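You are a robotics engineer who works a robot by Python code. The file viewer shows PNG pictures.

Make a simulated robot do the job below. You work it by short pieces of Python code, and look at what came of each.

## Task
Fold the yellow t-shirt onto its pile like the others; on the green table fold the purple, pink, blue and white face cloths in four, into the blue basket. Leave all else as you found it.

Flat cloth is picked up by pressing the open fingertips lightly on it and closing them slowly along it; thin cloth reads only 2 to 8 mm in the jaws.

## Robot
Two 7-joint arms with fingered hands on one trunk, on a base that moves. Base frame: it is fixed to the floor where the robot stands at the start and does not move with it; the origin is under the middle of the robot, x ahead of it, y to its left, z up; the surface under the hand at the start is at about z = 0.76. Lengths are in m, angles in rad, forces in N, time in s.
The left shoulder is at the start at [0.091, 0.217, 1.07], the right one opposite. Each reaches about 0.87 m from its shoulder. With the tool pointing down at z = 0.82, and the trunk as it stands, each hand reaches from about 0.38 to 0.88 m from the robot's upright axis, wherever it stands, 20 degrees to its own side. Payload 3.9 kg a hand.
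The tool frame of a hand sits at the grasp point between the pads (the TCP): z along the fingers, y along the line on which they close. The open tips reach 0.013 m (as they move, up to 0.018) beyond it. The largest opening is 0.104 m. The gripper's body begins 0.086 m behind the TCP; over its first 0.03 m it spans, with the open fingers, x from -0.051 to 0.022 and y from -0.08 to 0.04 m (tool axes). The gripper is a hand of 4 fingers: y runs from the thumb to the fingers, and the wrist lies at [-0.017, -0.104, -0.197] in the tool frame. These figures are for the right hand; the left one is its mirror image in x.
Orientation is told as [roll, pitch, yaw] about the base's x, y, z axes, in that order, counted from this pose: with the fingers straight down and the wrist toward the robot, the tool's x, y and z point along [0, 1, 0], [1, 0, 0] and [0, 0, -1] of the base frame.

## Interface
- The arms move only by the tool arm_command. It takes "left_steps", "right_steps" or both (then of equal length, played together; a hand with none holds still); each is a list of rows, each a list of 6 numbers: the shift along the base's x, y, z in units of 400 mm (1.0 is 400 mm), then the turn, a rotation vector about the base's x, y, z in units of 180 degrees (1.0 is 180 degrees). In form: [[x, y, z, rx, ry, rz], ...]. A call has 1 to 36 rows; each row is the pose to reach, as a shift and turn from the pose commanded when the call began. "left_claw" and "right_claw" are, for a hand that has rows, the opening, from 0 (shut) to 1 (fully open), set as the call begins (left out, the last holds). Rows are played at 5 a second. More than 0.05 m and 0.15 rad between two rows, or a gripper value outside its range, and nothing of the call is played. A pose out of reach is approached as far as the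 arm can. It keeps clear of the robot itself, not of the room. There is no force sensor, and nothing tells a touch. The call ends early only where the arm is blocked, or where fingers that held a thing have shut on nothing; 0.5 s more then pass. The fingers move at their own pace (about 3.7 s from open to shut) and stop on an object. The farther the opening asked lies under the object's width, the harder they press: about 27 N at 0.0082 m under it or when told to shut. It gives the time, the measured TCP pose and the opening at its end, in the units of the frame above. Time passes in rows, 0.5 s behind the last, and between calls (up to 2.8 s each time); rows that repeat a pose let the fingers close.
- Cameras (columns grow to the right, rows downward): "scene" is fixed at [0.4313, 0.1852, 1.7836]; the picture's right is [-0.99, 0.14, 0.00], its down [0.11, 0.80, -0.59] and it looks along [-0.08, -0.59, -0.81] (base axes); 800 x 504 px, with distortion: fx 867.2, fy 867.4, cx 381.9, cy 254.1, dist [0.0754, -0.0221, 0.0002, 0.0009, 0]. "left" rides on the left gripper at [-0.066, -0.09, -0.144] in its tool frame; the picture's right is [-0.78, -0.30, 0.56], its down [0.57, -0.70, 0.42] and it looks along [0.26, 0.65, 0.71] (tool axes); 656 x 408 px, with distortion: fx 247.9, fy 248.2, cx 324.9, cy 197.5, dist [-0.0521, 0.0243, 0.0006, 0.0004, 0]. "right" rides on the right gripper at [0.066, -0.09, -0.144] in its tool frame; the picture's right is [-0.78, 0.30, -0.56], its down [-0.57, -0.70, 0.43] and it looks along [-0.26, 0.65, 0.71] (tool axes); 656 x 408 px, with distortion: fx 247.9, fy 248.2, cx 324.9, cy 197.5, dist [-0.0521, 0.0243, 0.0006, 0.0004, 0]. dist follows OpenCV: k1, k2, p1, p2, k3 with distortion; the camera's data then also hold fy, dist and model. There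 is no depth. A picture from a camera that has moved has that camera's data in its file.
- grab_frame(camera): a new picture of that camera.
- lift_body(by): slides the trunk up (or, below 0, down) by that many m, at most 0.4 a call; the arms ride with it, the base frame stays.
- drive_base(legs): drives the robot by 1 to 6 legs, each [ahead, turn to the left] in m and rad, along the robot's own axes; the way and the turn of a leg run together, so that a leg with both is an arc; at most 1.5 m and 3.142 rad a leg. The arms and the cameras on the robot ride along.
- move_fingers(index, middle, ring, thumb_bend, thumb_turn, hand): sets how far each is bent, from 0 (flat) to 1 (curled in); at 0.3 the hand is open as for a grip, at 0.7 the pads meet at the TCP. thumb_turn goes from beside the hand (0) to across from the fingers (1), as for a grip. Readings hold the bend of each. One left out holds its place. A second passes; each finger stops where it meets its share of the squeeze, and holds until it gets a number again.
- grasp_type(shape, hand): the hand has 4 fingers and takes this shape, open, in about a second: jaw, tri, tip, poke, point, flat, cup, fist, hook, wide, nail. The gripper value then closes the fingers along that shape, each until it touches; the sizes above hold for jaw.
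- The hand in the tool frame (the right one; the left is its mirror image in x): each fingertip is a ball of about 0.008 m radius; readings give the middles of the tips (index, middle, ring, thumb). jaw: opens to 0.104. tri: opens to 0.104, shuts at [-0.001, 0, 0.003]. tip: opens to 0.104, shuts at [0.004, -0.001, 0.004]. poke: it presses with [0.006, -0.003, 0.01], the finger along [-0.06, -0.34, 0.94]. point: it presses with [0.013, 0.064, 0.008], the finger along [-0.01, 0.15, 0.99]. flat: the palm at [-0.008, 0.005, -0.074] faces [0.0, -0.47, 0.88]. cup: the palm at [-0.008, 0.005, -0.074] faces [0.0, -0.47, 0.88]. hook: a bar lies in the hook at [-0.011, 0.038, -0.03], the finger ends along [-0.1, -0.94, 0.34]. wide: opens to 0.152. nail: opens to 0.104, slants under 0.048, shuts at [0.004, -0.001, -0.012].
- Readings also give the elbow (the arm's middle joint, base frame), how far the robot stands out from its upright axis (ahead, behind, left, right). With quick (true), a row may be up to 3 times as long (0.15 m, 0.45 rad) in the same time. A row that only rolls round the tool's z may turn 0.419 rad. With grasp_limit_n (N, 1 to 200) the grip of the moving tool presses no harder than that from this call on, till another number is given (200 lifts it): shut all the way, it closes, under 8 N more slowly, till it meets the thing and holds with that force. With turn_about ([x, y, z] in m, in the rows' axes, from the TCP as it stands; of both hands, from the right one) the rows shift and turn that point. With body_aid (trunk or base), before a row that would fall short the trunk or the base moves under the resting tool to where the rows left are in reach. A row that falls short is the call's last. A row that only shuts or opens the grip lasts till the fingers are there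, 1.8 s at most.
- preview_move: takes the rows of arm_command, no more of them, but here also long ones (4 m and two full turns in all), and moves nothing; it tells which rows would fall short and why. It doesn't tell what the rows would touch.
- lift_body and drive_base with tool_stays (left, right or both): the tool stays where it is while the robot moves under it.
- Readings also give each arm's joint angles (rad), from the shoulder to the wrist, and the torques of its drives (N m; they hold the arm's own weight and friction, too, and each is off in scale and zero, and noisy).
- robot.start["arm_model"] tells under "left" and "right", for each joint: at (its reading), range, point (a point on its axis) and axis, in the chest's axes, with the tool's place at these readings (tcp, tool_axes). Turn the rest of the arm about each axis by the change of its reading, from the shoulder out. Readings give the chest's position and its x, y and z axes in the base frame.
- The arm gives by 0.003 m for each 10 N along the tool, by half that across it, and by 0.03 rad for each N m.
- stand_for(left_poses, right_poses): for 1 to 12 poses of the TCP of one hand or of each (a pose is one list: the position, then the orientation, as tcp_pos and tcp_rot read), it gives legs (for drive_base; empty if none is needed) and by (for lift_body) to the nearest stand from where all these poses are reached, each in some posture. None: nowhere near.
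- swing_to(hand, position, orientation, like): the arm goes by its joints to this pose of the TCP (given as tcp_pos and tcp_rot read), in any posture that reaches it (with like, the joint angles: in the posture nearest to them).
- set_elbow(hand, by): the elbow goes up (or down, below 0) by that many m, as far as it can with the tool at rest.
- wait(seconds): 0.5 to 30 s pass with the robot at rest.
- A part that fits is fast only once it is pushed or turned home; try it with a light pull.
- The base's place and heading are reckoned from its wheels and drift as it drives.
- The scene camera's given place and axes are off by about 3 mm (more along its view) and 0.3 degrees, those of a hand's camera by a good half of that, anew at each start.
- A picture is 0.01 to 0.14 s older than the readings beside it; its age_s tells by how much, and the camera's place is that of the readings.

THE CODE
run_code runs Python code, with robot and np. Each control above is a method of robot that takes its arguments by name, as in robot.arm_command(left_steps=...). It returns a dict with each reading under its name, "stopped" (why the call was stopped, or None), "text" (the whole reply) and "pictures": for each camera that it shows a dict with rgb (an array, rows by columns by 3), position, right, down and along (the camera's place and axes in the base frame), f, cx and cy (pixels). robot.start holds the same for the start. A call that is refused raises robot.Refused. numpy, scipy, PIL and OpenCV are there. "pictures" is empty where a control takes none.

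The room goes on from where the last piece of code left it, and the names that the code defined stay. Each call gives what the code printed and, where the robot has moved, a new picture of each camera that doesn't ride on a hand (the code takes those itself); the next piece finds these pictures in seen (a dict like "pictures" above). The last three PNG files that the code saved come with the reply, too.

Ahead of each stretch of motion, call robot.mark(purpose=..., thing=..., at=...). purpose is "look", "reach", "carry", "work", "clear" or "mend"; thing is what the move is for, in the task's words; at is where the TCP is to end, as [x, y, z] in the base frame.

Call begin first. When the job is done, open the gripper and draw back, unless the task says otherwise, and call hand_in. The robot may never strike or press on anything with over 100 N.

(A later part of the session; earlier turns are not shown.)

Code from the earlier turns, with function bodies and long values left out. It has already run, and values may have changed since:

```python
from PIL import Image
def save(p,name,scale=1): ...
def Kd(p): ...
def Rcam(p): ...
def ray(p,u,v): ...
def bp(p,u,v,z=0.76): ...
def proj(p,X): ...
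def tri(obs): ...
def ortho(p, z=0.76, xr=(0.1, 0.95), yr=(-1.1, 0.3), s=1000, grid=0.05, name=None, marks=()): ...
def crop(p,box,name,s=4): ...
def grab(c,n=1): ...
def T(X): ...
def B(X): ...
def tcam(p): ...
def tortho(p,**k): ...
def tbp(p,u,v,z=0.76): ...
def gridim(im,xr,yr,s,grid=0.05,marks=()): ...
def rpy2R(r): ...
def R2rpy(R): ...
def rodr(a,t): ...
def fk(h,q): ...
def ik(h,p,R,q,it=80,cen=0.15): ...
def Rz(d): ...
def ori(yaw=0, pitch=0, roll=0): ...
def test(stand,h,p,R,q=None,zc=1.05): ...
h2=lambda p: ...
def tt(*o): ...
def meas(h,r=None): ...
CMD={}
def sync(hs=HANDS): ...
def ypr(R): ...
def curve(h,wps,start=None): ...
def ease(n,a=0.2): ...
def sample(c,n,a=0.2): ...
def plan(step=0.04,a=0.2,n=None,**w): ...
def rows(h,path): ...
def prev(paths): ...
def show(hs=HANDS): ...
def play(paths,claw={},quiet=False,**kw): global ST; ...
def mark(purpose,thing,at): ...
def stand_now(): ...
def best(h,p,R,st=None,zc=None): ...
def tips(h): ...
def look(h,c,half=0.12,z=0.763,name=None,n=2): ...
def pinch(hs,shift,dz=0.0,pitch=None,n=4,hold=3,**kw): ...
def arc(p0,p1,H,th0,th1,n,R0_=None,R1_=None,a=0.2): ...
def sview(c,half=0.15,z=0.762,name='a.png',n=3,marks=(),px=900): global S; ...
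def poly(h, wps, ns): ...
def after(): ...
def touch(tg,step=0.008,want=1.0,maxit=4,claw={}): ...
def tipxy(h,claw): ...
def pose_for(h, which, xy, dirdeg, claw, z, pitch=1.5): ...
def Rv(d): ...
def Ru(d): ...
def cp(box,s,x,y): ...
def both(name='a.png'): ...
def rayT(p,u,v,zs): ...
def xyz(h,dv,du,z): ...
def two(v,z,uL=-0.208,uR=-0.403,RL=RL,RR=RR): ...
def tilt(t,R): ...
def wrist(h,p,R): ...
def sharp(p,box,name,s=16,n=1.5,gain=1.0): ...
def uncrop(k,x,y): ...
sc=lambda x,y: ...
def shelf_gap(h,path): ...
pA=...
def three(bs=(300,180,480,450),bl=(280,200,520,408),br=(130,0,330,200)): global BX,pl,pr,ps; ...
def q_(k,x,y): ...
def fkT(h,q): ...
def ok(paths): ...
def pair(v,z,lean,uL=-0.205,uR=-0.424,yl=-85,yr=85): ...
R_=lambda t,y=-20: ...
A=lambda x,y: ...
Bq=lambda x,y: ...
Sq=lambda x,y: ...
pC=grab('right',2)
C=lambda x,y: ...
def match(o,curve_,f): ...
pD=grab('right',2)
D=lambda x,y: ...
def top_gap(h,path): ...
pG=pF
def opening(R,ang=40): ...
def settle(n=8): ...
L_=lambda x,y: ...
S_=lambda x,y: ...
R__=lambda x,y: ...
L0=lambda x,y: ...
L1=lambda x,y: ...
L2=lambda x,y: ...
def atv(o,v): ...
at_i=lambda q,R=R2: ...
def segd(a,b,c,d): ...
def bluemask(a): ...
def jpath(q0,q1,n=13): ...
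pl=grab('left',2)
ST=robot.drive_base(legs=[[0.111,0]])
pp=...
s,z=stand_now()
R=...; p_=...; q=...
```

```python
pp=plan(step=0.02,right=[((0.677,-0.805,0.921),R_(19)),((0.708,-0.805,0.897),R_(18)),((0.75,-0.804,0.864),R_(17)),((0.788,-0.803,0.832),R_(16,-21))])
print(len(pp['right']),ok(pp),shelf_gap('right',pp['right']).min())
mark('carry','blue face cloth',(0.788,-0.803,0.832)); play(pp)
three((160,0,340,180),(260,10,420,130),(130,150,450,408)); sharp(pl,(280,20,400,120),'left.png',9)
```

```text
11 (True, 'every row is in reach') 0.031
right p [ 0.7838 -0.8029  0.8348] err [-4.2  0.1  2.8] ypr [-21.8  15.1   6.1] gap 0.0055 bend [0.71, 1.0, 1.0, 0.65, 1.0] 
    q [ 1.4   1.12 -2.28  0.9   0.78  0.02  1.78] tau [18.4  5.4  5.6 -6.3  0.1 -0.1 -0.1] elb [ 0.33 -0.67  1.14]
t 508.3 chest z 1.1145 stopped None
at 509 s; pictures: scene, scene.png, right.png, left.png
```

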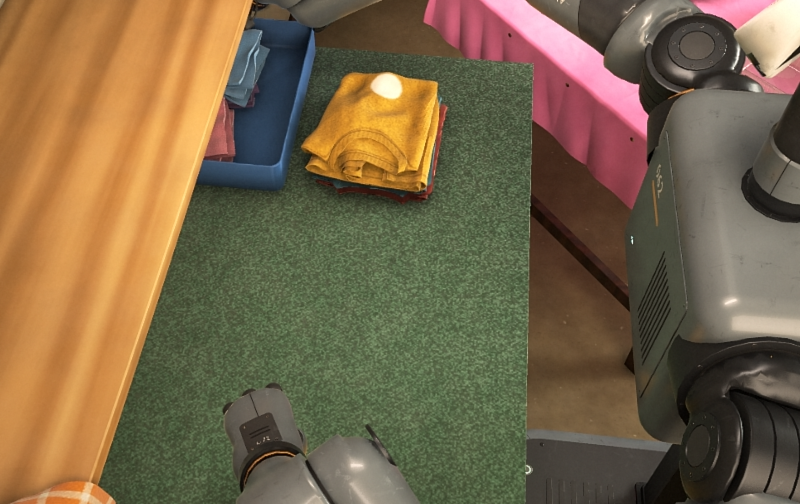

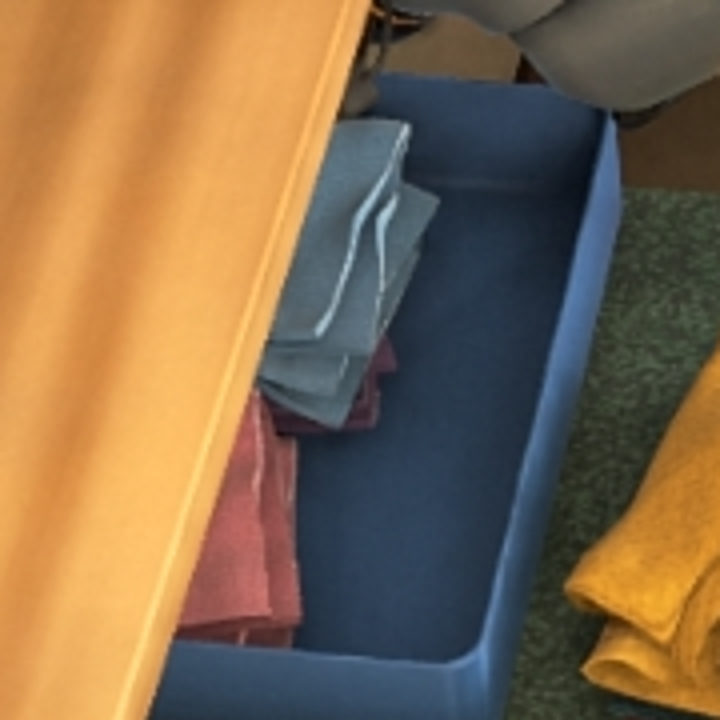

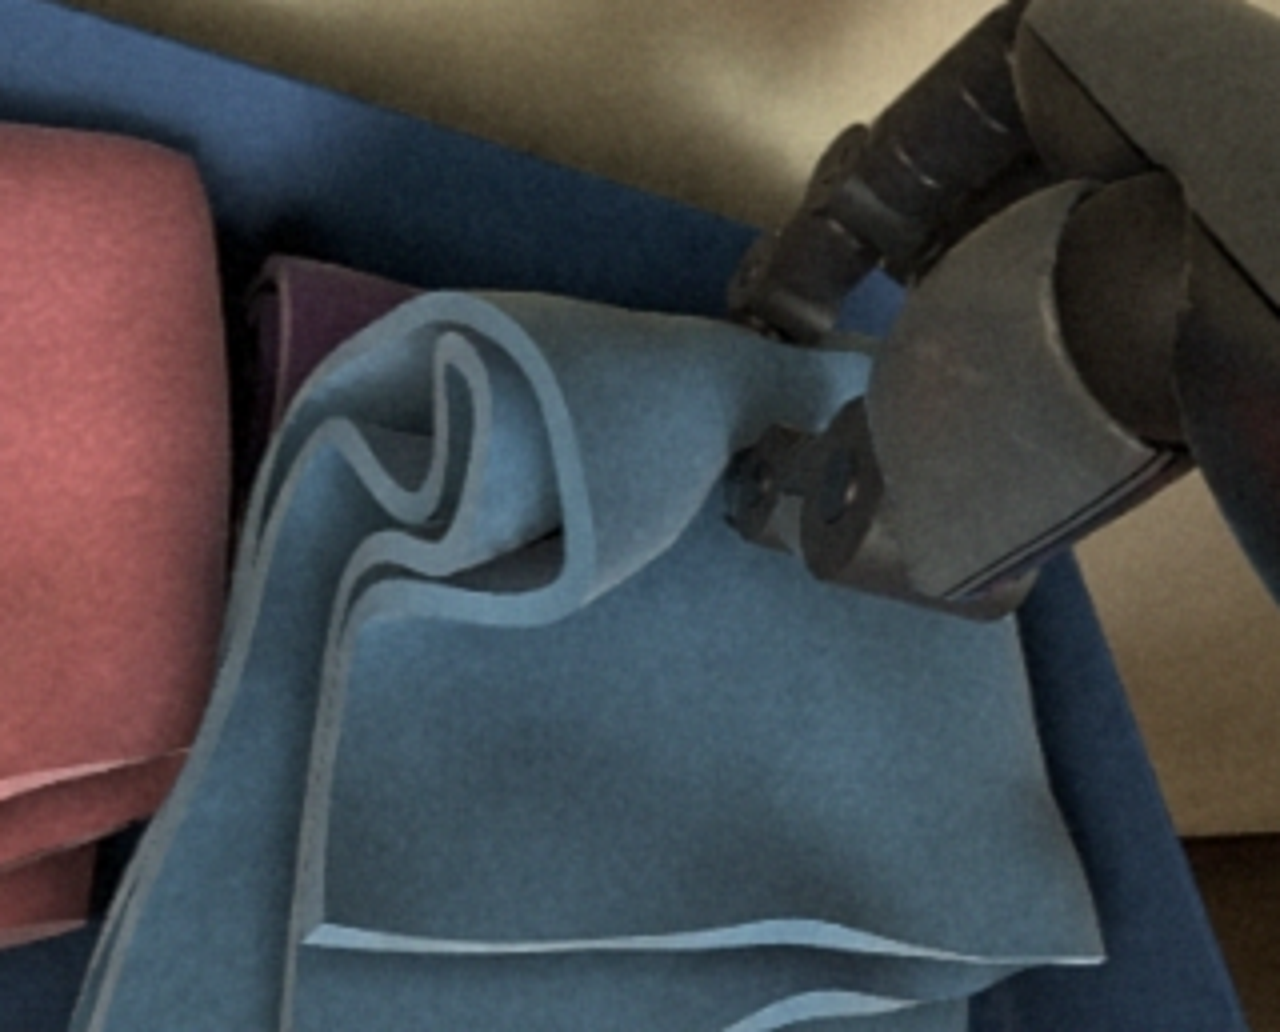

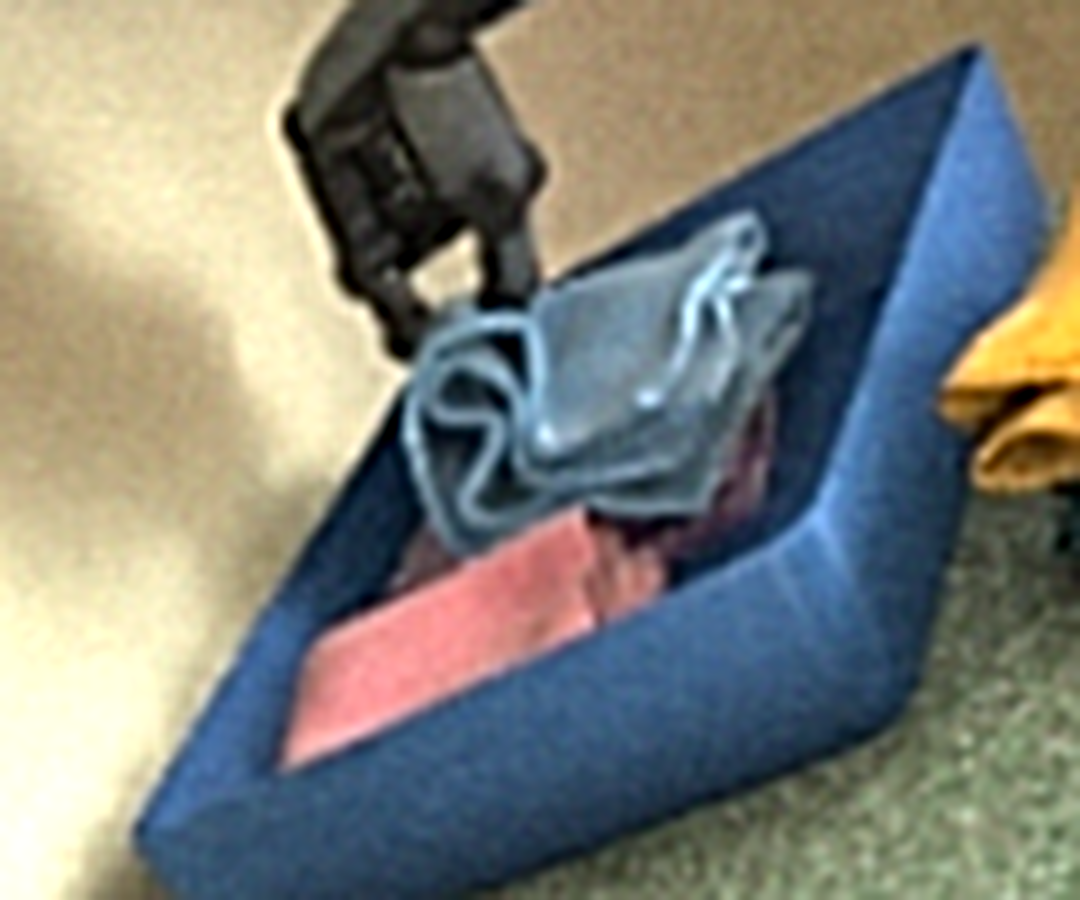

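```python
pp=poly('right',[((0.798,-0.803,0.834),R_(16,-21)),((0.804,-0.803,0.853),R_(18,-21)),((0.793,-0.80,0.882),R_(21,-21)),((0.72,-0.79,0.918),R_(24,-20))],[4,2,2,3])
print(ok({'right':pp}),shelf_gap('right',pp).min())
mark('clear','blue face cloth',(0.72,-0.79,0.918)); play({'right':pp},claw={'right':0.32})
three((160,0,340,180),(260,10,420,130),(130,150,450,408)); sharp(pl,(280,20,400,120),'left.png',9)
```

```text
(True, 'every row is in reach') 0.026
right p [ 0.7172 -0.7896  0.9204] err [-2.8  0.4  2.4] ypr [-21.8  22.6   8.6] gap 0.0336 bend [0.58, 0.93, 0.95, 0.56, 1.0] 
    q [ 1.21  1.62 -1.71  1.48  0.31 -0.22  1.84] tau [14.6  5.8 10.2 -3.6 -0.1  0.1 -0.1] elb [ 0.21 -0.74  1.17]
t 511.3 chest z 1.1144 stopped None
at 511 s; pictures: scene, scene.png, right.png, left.png
```

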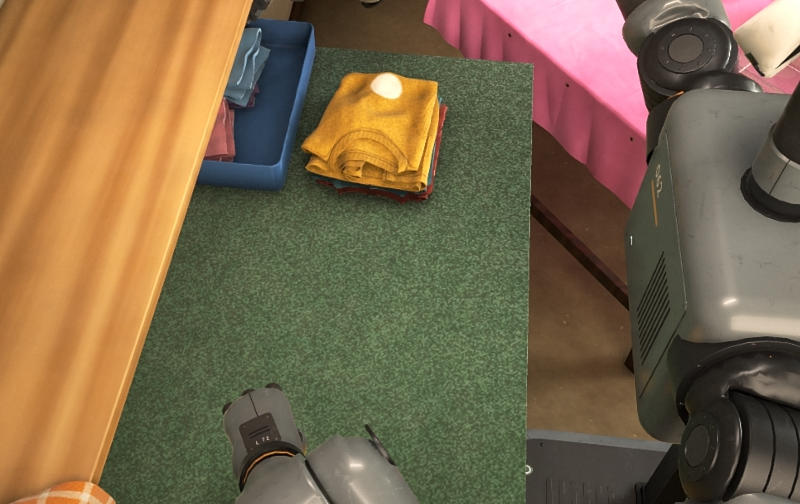

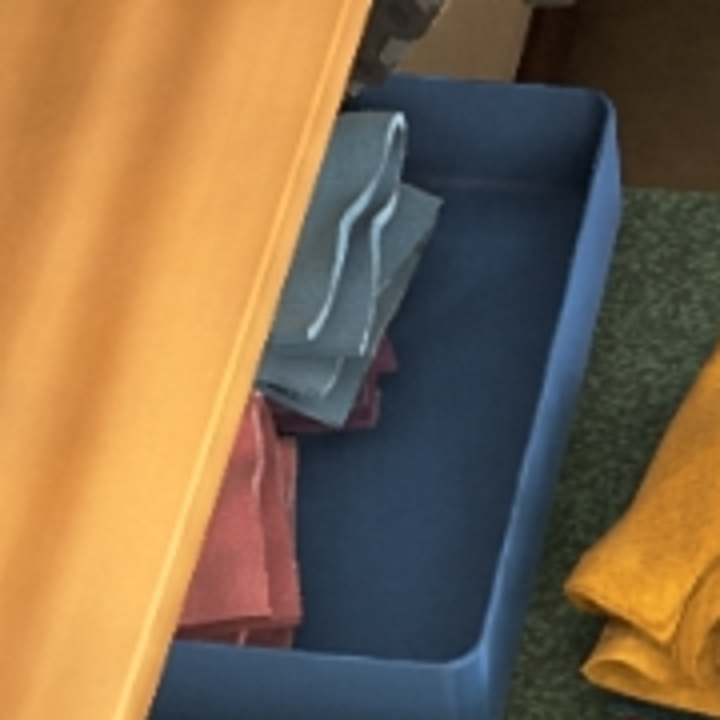

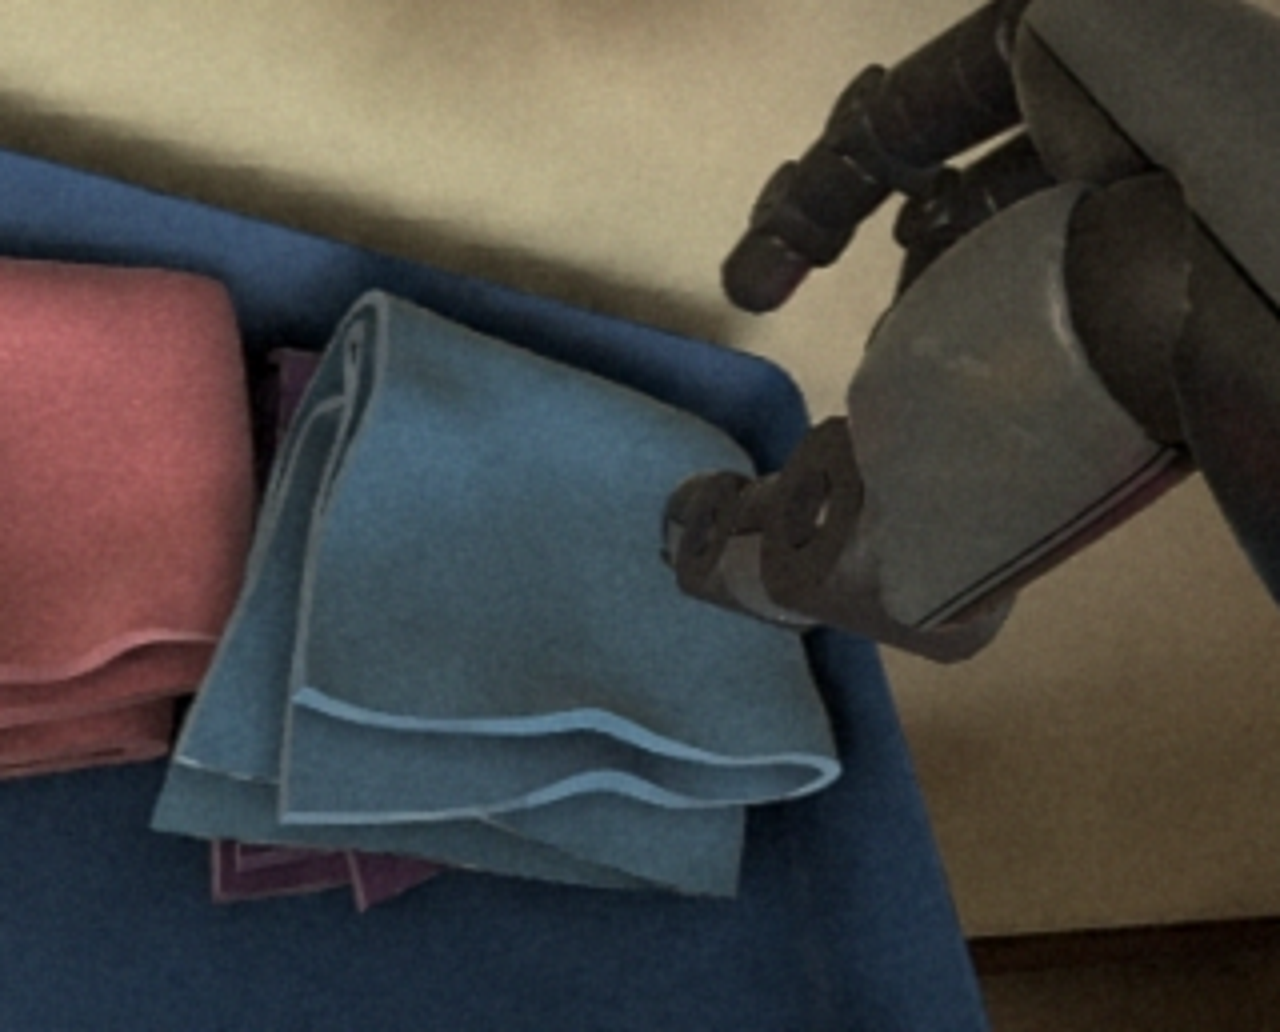

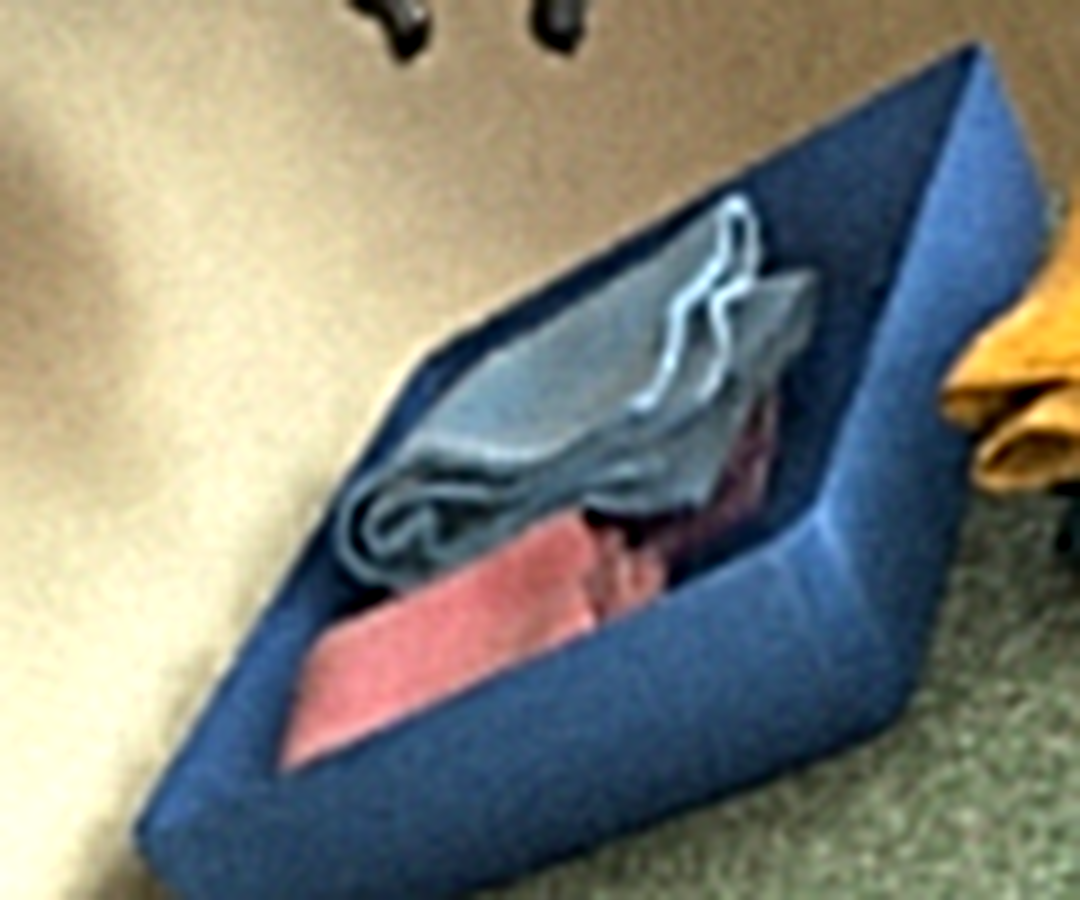

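```python
look('right',(0.75,-0.78),0.12,z=0.812,name='right.png')
sharp(pG,(350,285,460,408),'pG.png',9); sharp(pA,(385,0,515,95),'pA.png',10)
pp=plan(step=0.04,right=[((0.61,-0.775,0.955),ori(-14,24,5)),((0.54,-0.755,1.03),ori(-8,26,0)),((0.535,-0.735,1.15),ori(-4,25,0)),((0.56,-0.72,1.235),ori(0,22,0)),((0.65,-0.71,1.262),ori(0,20,0))])
print(len(pp['right']),ok(pp),shelf_gap('right',pp['right']).min(),top_gap('right',pp['right']).min())
```

```text
17 (True, 'every row is in reach') 0.037 0.078
at 511 s; pictures: scene, right.png, pG.png, pA.png
```

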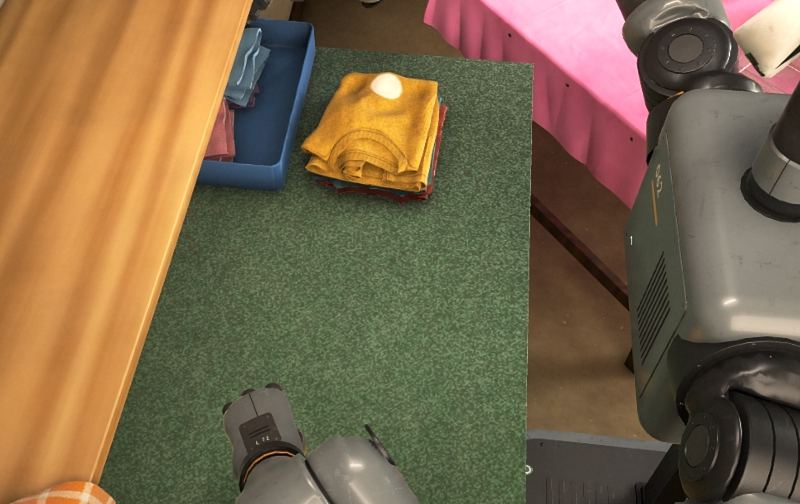

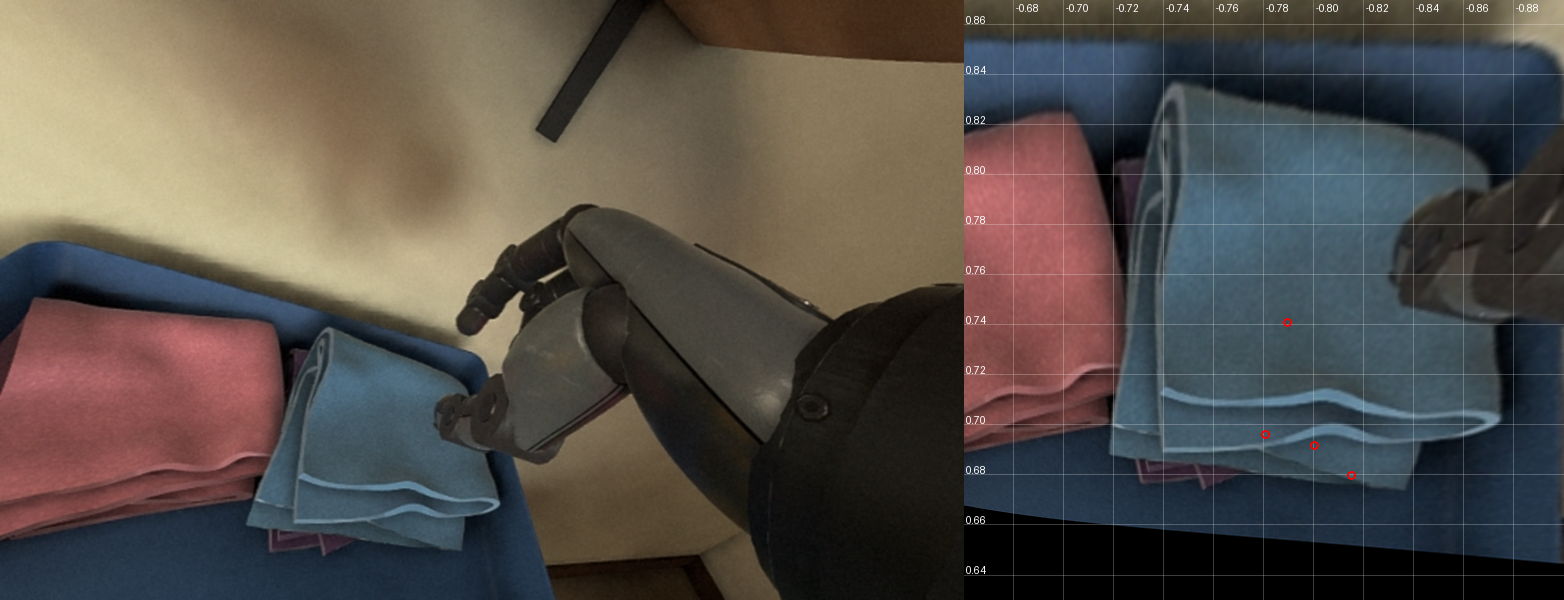

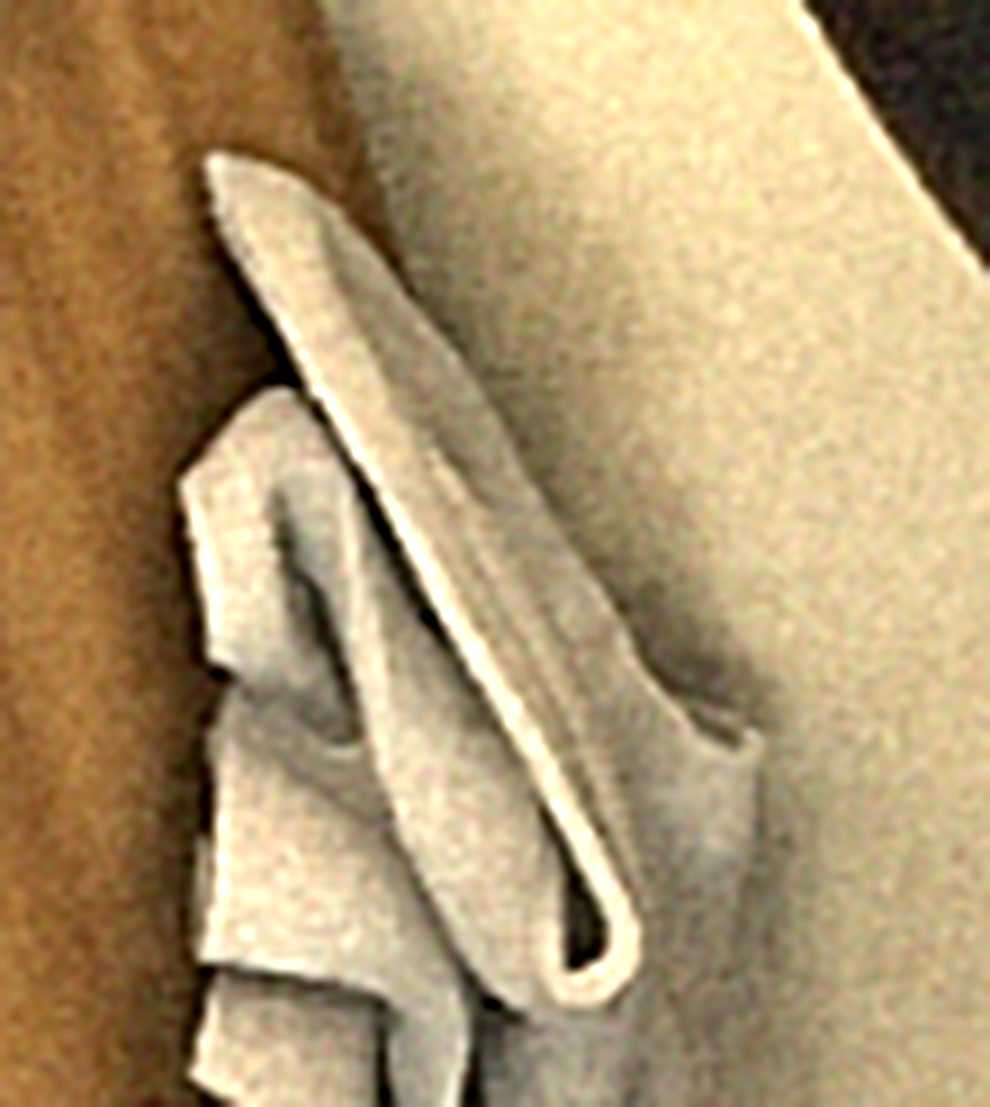

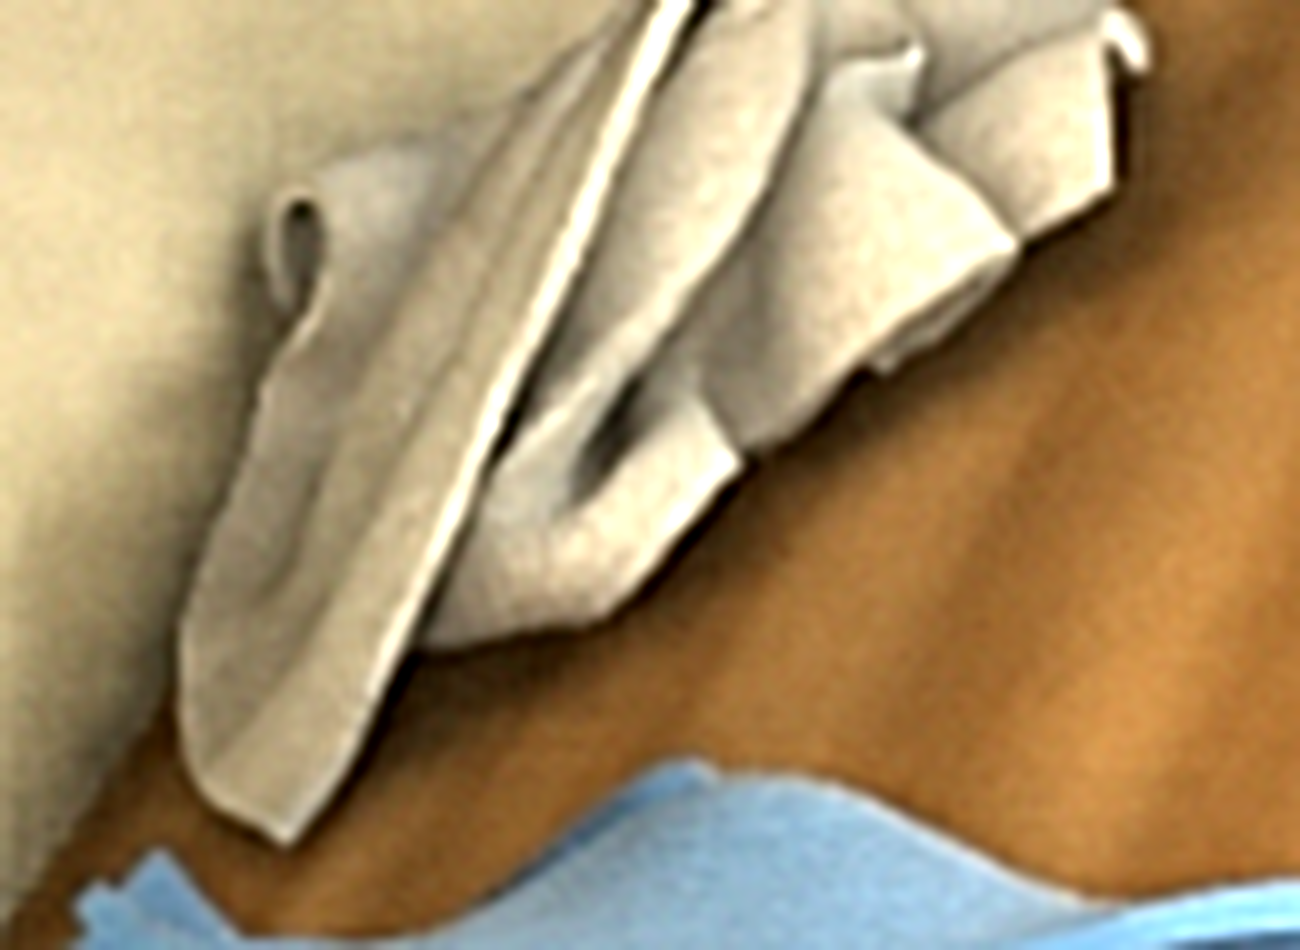

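```python
print(tt((pG,*cp((350,285,460,408),9,213,158)),(pD,893/3,1033/3)), tt((pD,893/3,1033/3),(pC,1050/3,420/3)), tt((pF0,978/3,987/3),(pC,1050/3,420/3)) if 'pF0' in globals() else '')
pp=plan(step=0.04,right=[((0.61,-0.775,0.955),ori(-14,24,5)),((0.54,-0.75,1.03),ori(-8,26,0)),((0.535,-0.725,1.15),ori(-4,25,0)),((0.575,-0.705,1.23),ori(0,24,0)),((0.70,-0.69,1.24),ori(0,24,0))])
print(len(pp['right']),ok(pp),shelf_gap('right',pp['right']).min(),top_gap('right',pp['right']).min())
mark('reach','white face cloth',(0.70,-0.69,1.24)); play(pp)
pH=grab('right',2); a=Image.fromarray(pH['rgb']); a.resize((a.width*3,a.height*3),Image.LANCZOS).save('right.png')
```

```text
(array([ 0.8132, -0.6572,  1.1508]), array([0.0006, 0.0006])) (array([ 0.812 , -0.6575,  1.1525]), array([0.0019, 0.0019])) 
18 (True, 'every row is in reach') 0.037 0.09
right p [ 0.6959 -0.6895  1.2425] err [-4.1  0.5  2.5] ypr [ 0.2 24.1 -0. ] gap 0.0336 bend [0.58, 0.93, 0.95, 0.56, 1.0] 
    q [-0.36  2.52  0.03  1.2  -0.07  0.56  2.57] tau [12.9  5.5  6.2 -7.2  0.7 -1.  -0.1] elb [ 0.18 -0.65  1.33]
t 515.5 chest z 1.1147 stopped None
at 515 s; pictures: scene, right.png
```

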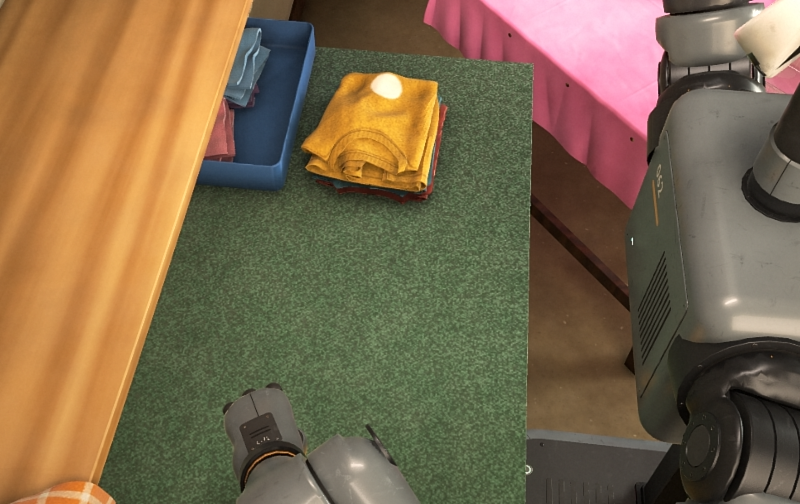

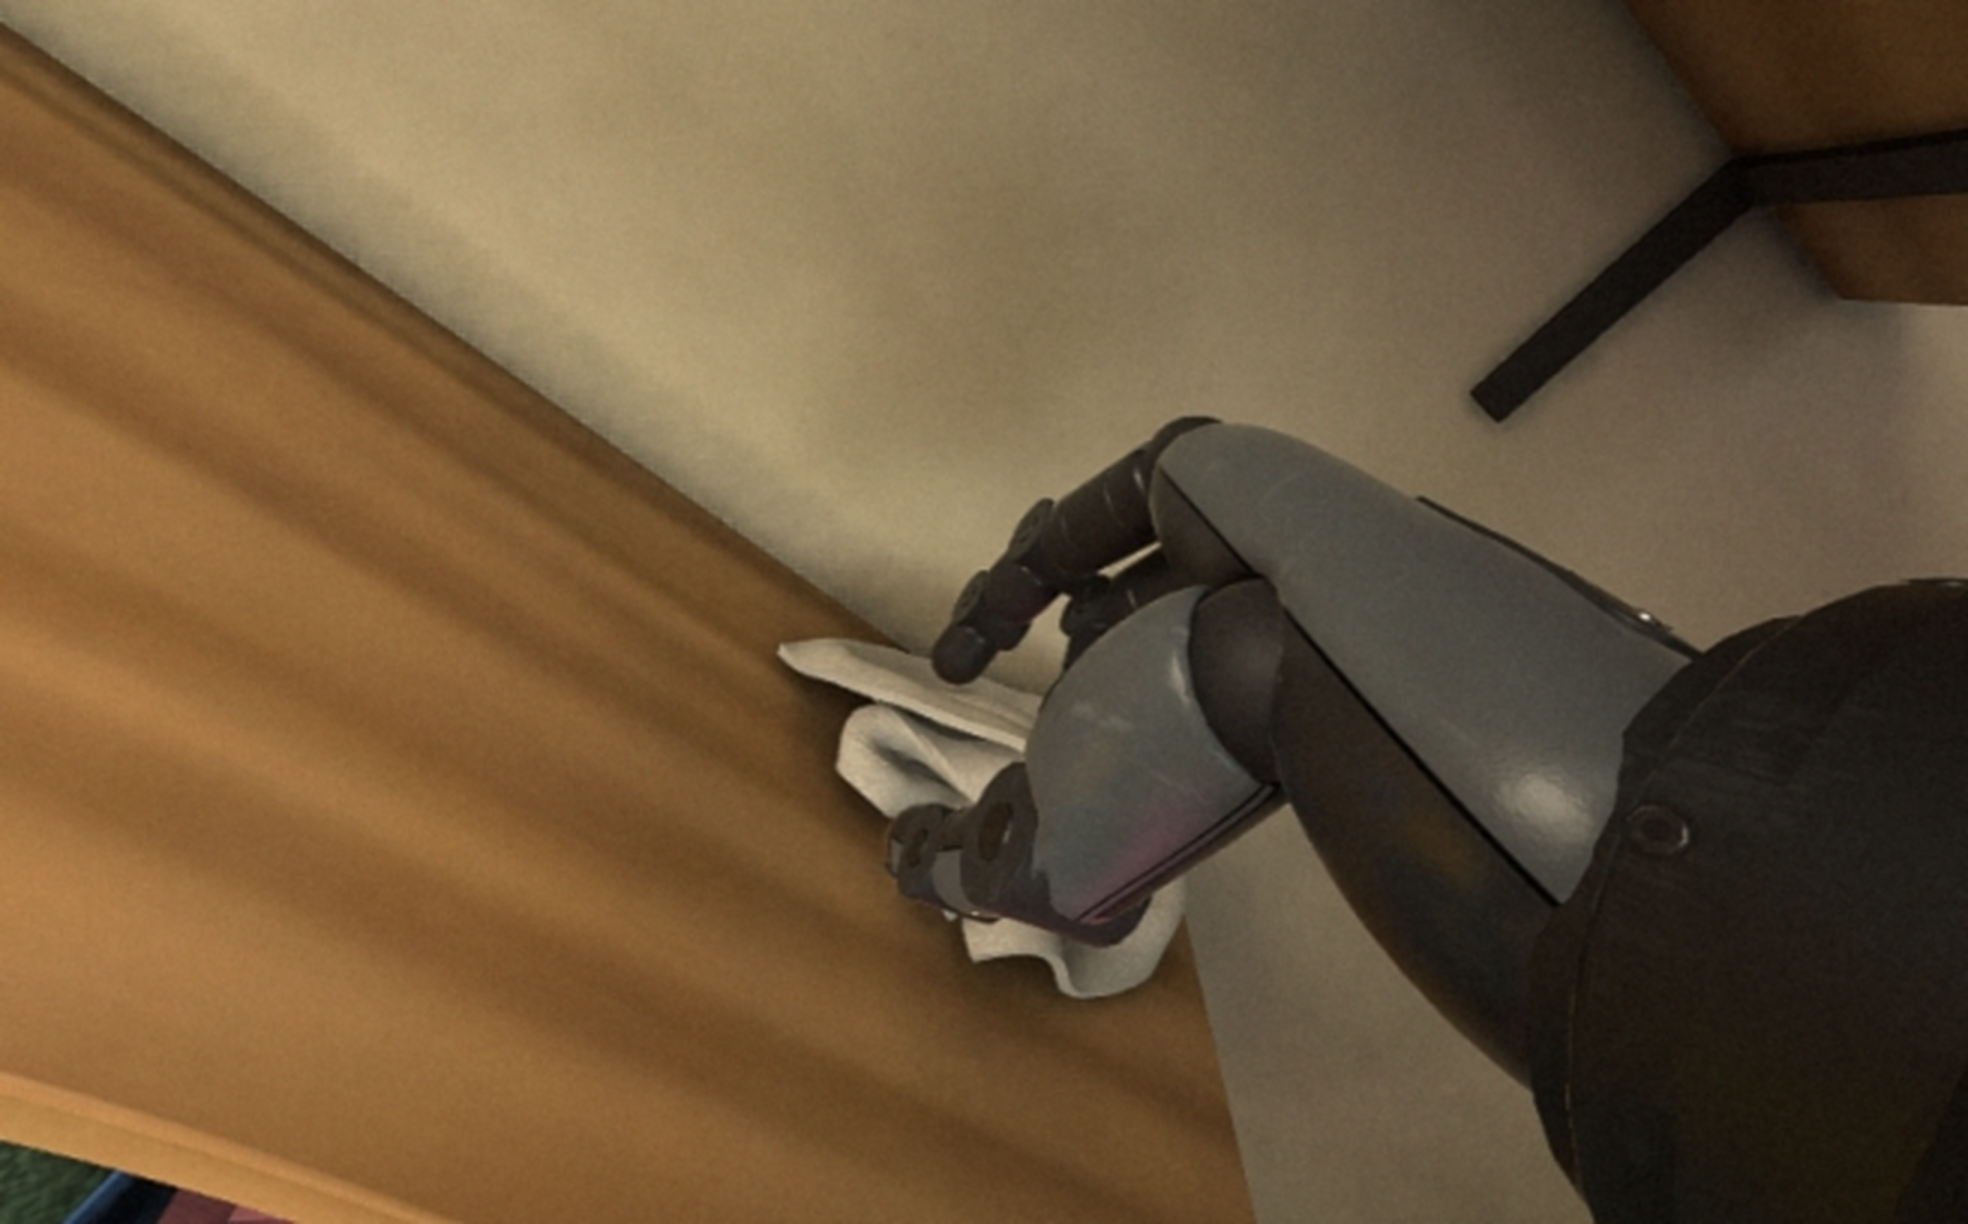

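```python
bH=(240,195,360,285); sharp(pH,bH,'right.png',10); H=lambda x,y:(pH,*cp(bH,10,x,y))
print(tt((pH,779/3,648/3),(pD,893/3,1033/3)),tt((pH,779/3,648/3),(pG,*cp((350,285,460,408),9,213,158))),tbp(pH,779/3,648/3,1.152))
Gw=(np.array([0.808,-0.678,1.166]),ori(0,20,0))
for name,w in {'plain':[((0.76,-0.62,1.25),ori(0,20,0)),((0.62,-0.45,1.28),ori(0,12,0)),((0.56,-0.40,1.2),ori(0,5,0)),((0.553,-0.395,1.10),ori(0,0,0))],
   'p45':[((0.76,-0.62,1.26),ori(0,45,0)),((0.64,-0.45,1.29),ori(0,45,0)),((0.57,-0.40,1.2),ori(0,20,0)),((0.553,-0.395,1.10),ori(0,0,0))],
   'p55':[((0.77,-0.64,1.27),ori(-8,55,0)),((0.66,-0.45,1.29),ori(-8,50,0)),((0.57,-0.40,1.2),ori(0,20,0)),((0.553,-0.395,1.10),ori(0,0,0))]}.items():
    tst=poly('right',[Gw]+w,[4,7,9,8,6]); r=robot.preview_move(right_steps=rows('right',tst)); print(name,r['text'].split('\n')[0][:200])
print(best('right',*meas('right')),best('right',*Gw))
```

```text
(array([ 0.8105, -0.6546,  1.1531]), array([0.0003, 0.0003])) (array([ 0.8052, -0.6538,  1.1565]), array([0.0001, 0.0001])) [ 0.8116 -0.6545  1.152 ]
plain right hand would fall short: row 3, 4, 5, 6, 7, 8, 9, 10, 11, 12, 13, 14, 15, 16, 17, 18, 19, 20, 21, 22, 23, 24, 25, 26, 27, 28, 29, 30, 31, 32, 33, 34 (row 3: joint 1, 2 at its end (1 is at the shou
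p45 right hand would fall short: row 3, 4, 5 (row 3: joint 1, 2 at its end (1 is at the shoulder); short by 0.005 m and 0.0 rad; another posture of the arm reaches the last pose; with body_aid the robot l
p55 right hand would fall short: row 3, 4, 5 (row 3: joint 1, 2 at its end (1 is at the shoulder); short by 0.005 m and 0.0 rad; another posture of the arm reaches the last pose; with body_aid the robot l
(np.float64(0.93), array([ 1.16,  1.55, -0.58,  1.57,  1.38, -1.08,  0.38]), array([ 0.22, -0.73,  1.19])) (np.float64(0.98), array([ 1.33,  1.15, -0.74,  1.1 ,  1.22, -1.03,  0.22]), array([ 0.33, -0.67,  1.16]))
at 515 s; pictures: scene, right.png
```

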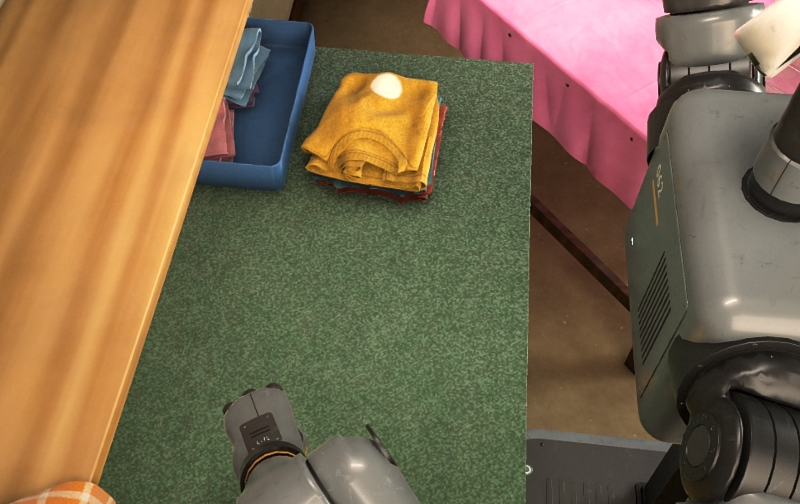

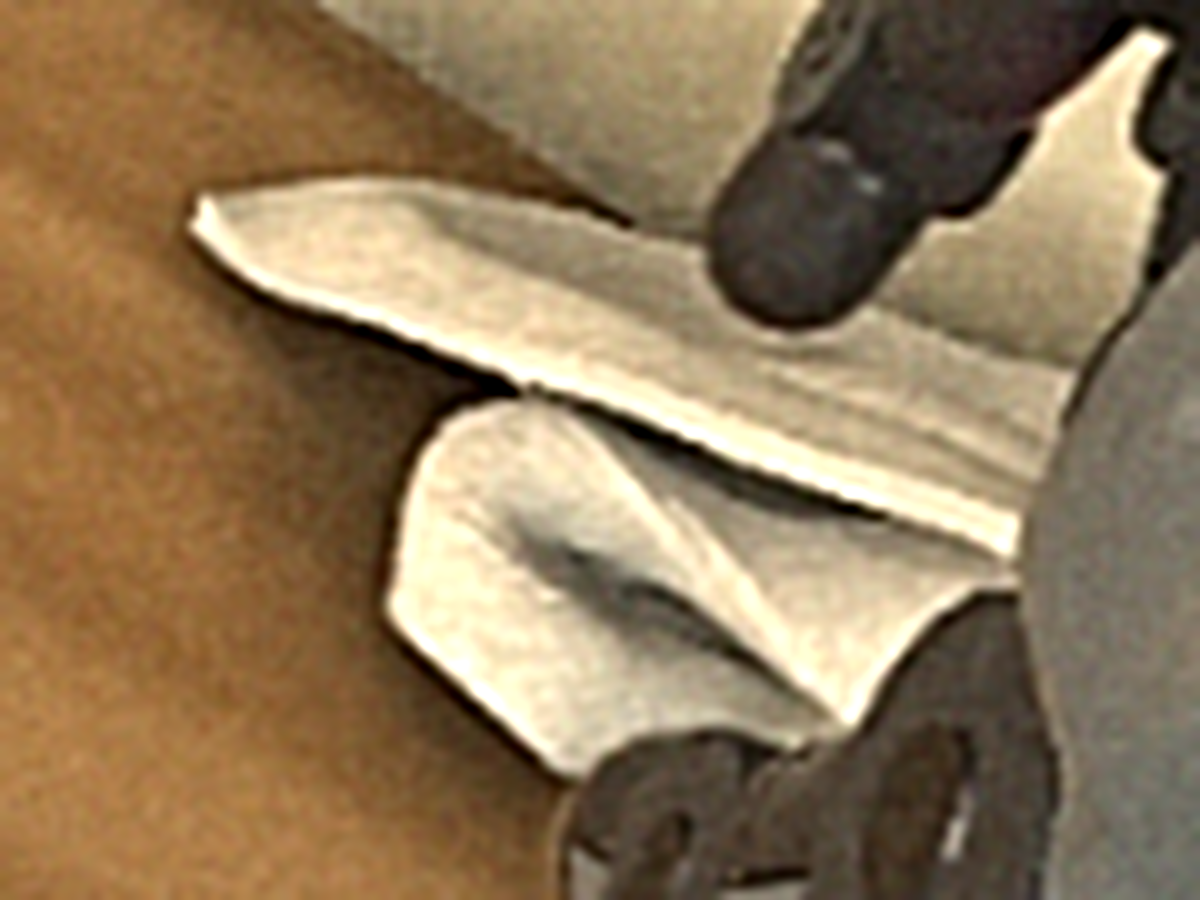

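```python
s,z=stand_now(); q0=np.array(ST['right_joint angles'])
def showj(q0,q1,n=9):
    for t in np.linspace(0,1,n):
        p_,R,pts=fkT('right',q0+(q1-q0)*t); print('  ',p_.round(3),ypr(R).round(0),'el',pts[3].round(2),'wr',pts[5].round(2),shelf_gap('right',[(p_,R)]),top_gap('right',[(p_,R)]))
for tgt,R in [((0.70,-0.69,1.24),ori(0,24)),((0.76,-0.68,1.215),ori(0,22))]:
    q1,e,er,mg,pts=test(s,'right',np.array(tgt),R,np.array([1.16,1.55,-0.58,1.57,1.38,-1.08,0.38]),z); print(q1.round(2)); showj(q0,q1)
```

```text
[ 1.21  1.56 -0.65  1.56  1.39 -1.05  0.38]
   [ 0.696 -0.689  1.243] [ 0. 24.  0.] el [ 0.18 -0.65  1.33] wr [ 0.52 -0.71  1.38] [0.07] [0.088]
   [ 0.687 -0.74   1.331] [-2. 42. -1.] el [ 0.15 -0.67  1.32] wr [ 0.48 -0.75  1.41] [0.151] [0.069]
   [ 0.664 -0.802  1.39 ] [-10.  56.   2.] el [ 0.13 -0.69  1.3 ] wr [ 0.44 -0.79  1.41] [0.206] [0.083]
   [ 0.641 -0.862  1.41 ] [-26.  62.  11.] el [ 0.11 -0.72  1.28] wr [ 0.42 -0.82  1.41] [0.225] [0.103]
   [ 0.632 -0.904  1.393] [-41.  60.  20.] el [ 0.12 -0.73  1.25] wr [ 0.42 -0.83  1.39] [0.208] [0.113]
   [ 0.643 -0.911  1.351] [-44.  53.  21.] el [ 0.13 -0.74  1.22] wr [ 0.44 -0.83  1.37] [0.168] [0.114]
   [ 0.668 -0.874  1.302] [-36.  44.  15.] el [ 0.16 -0.75  1.2 ] wr [ 0.46 -0.81  1.36] [0.121] [0.108]
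   [ 0.693 -0.796  1.262] [-21.  34.   8.] el [ 0.19 -0.74  1.19] wr [ 0.5  -0.77  1.36] [0.085] [0.1]
   [ 0.7  -0.69  1.24] [-0. 24. -0.] el [ 0.22 -0.73  1.19] wr [ 0.52 -0.71  1.38] [0.067] [0.09]
[ 1.34  1.35 -0.77  1.33  1.31 -1.05  0.32]
   [ 0.696 -0.689  1.243] [ 0. 24.  0.] el [ 0.18 -0.65  1.33] wr [ 0.52 -0.71  1.38] [0.07] [0.088]
   [ 0.681 -0.763  1.338] [-3. 43. -0.] el [ 0.15 -0.68  1.32] wr [ 0.47 -0.77  1.41] [0.158] [0.072]
   [ 0.651 -0.845  1.393] [-15.  57.   4.] el [ 0.12 -0.7   1.29] wr [ 0.43 -0.82  1.41] [0.209] [0.095]
   [ 0.627 -0.919  1.4  ] [-35.  63.  16.] el [ 0.12 -0.73  1.26] wr [ 0.41 -0.86  1.39] [0.215] [0.119]
   [ 0.626 -0.965  1.366] [-50.  59.  25.] el [ 0.13 -0.74  1.22] wr [ 0.42 -0.88  1.36] [0.181] [0.13]
   [ 0.653 -0.965  1.309] [-50.  51.  24.] el [ 0.16 -0.75  1.19] wr [ 0.45 -0.87  1.34] [0.127] [0.131]
   [ 0.698 -0.912  1.256] [-40.  41.  17.] el [ 0.19 -0.75  1.18] wr [ 0.5  -0.84  1.33] [0.077] [0.127]
   [ 0.741 -0.81   1.223] [-23.  31.   9.] el [ 0.24 -0.73  1.17] wr [ 0.55 -0.78  1.33] [0.047] [0.122]
   [ 0.76  -0.68   1.215] [-0. 22. -0.] el [ 0.28 -0.7   1.19] wr [ 0.59 -0.7   1.36] [0.043] [0.095]
at 515 s; pictures: none, as the robot has not moved
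```

```python
import time
rng=np.random.default_rng(0); P0,R00=CMD['right']
back=[((0.76,-0.62,1.25),ori(0,20,0)),((0.62,-0.45,1.28),ori(0,12,0)),((0.56,-0.40,1.2),ori(0,5,0)),((0.553,-0.395,1.10),ori(0,0,0))]
hov=((0.76,-0.68,1.215),ori(0,22,0))
def trial(w):
    tst=poly('right',w+[hov,Gw]+back,[5]*len(w)+[6,2,2,2,2,2]); t=robot.preview_move(right_steps=rows('right',tst))['text'].split('\n')[0]; return 'every row' in t,t[:130]
t0=time.time()
for w in [[((0.58,-0.72,1.25),ori(0,24,0))],[((0.58,-0.72,1.27),ori(0,50,0))],[((0.60,-0.78,1.28),ori(-15,45,0))],[((0.62,-0.82,1.28),ori(-25,45,10))],[((0.60,-0.74,1.28),ori(-5,50,0)),((0.62,-0.80,1.25),ori(-25,38,10))],
          [((0.58,-0.74,1.27),ori(-5,50,0)),((0.58,-0.74,1.23),ori(-25,30,10))],[((0.55,-0.72,1.22),ori(0,40,0)),((0.58,-0.66,1.23),ori(-15,25,0))],[((0.60,-0.80,1.24),ori(-15,30,0))]]:
    print([(a,ypr(b).round(0)) for a,b in w],trial(w))
print(time.time()-t0)
```

```text
[((0.58, -0.72, 1.25), array([ 0., 24.,  0.]))] (False, 'right hand would fall short: row 12, 13, 14, 15, 16, 17, 18, 19, 20, 21 (row 12: joint 1, 2 at its end (1 is at the shoulder); sho')
[((0.58, -0.72, 1.27), array([ 0., 50.,  0.]))] (False, 'right hand would fall short: row 12, 13, 14, 15, 16, 17, 18, 19, 20, 21 (row 12: joint 1, 2 at its end (1 is at the shoulder); sho')
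[((0.6, -0.78, 1.28), array([-15.,  45.,   0.]))] (False, 'right hand would fall short: row 12, 13, 14, 15, 16, 17, 18, 19, 20, 21 (row 12: joint 1, 2 at its end (1 is at the shoulder); sho')
[((0.62, -0.82, 1.28), array([-25.,  45.,  10.]))] (False, 'right hand would fall short: row 12, 13, 14, 15, 16, 17, 18, 19, 20, 21 (row 12: joint 1, 2 at its end (1 is at the shoulder); sho')
[((0.6, -0.74, 1.28), array([-5., 50.,  0.])), ((0.62, -0.8, 1.25), array([-25.,  38.,  10.]))] (False, 'right hand would fall short: row 17, 18, 19, 20, 21, 22, 23, 24, 25, 26 (row 17: joint 1, 2 at its end (1 is at the shoulder); sho')
[((0.58, -0.74, 1.27), array([-5., 50.,  0.])), ((0.58, -0.74, 1.23), array([-25.,  30.,  10.]))] (False, 'right hand would fall short: row 10, 17, 18, 19, 20, 21, 22, 23, 24, 25, 26 (row 10: joint 2, 7 at its end (1 is at the shoulder);')
[((0.55, -0.72, 1.22), array([ 0., 40.,  0.])), ((0.58, -0.66, 1.23), array([-15.,  25.,   0.]))] (False, 'right hand would fall short: row 9, 10, 11, 12, 17, 18, 19, 20, 21, 22, 23, 24, 25, 26 (row 9: joint 2, 7 at its end (1 is at the ')
[((0.6, -0.8, 1.24), array([-15.,  30.,  -0.]))] (False, 'right hand would fall short: row 12, 13, 14, 15, 16, 17, 18, 19, 20, 21 (row 12: joint 1, 2 at its end (1 is at the shoulder); sho')
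1.5090241432189941
at 515 s; pictures: scene
```

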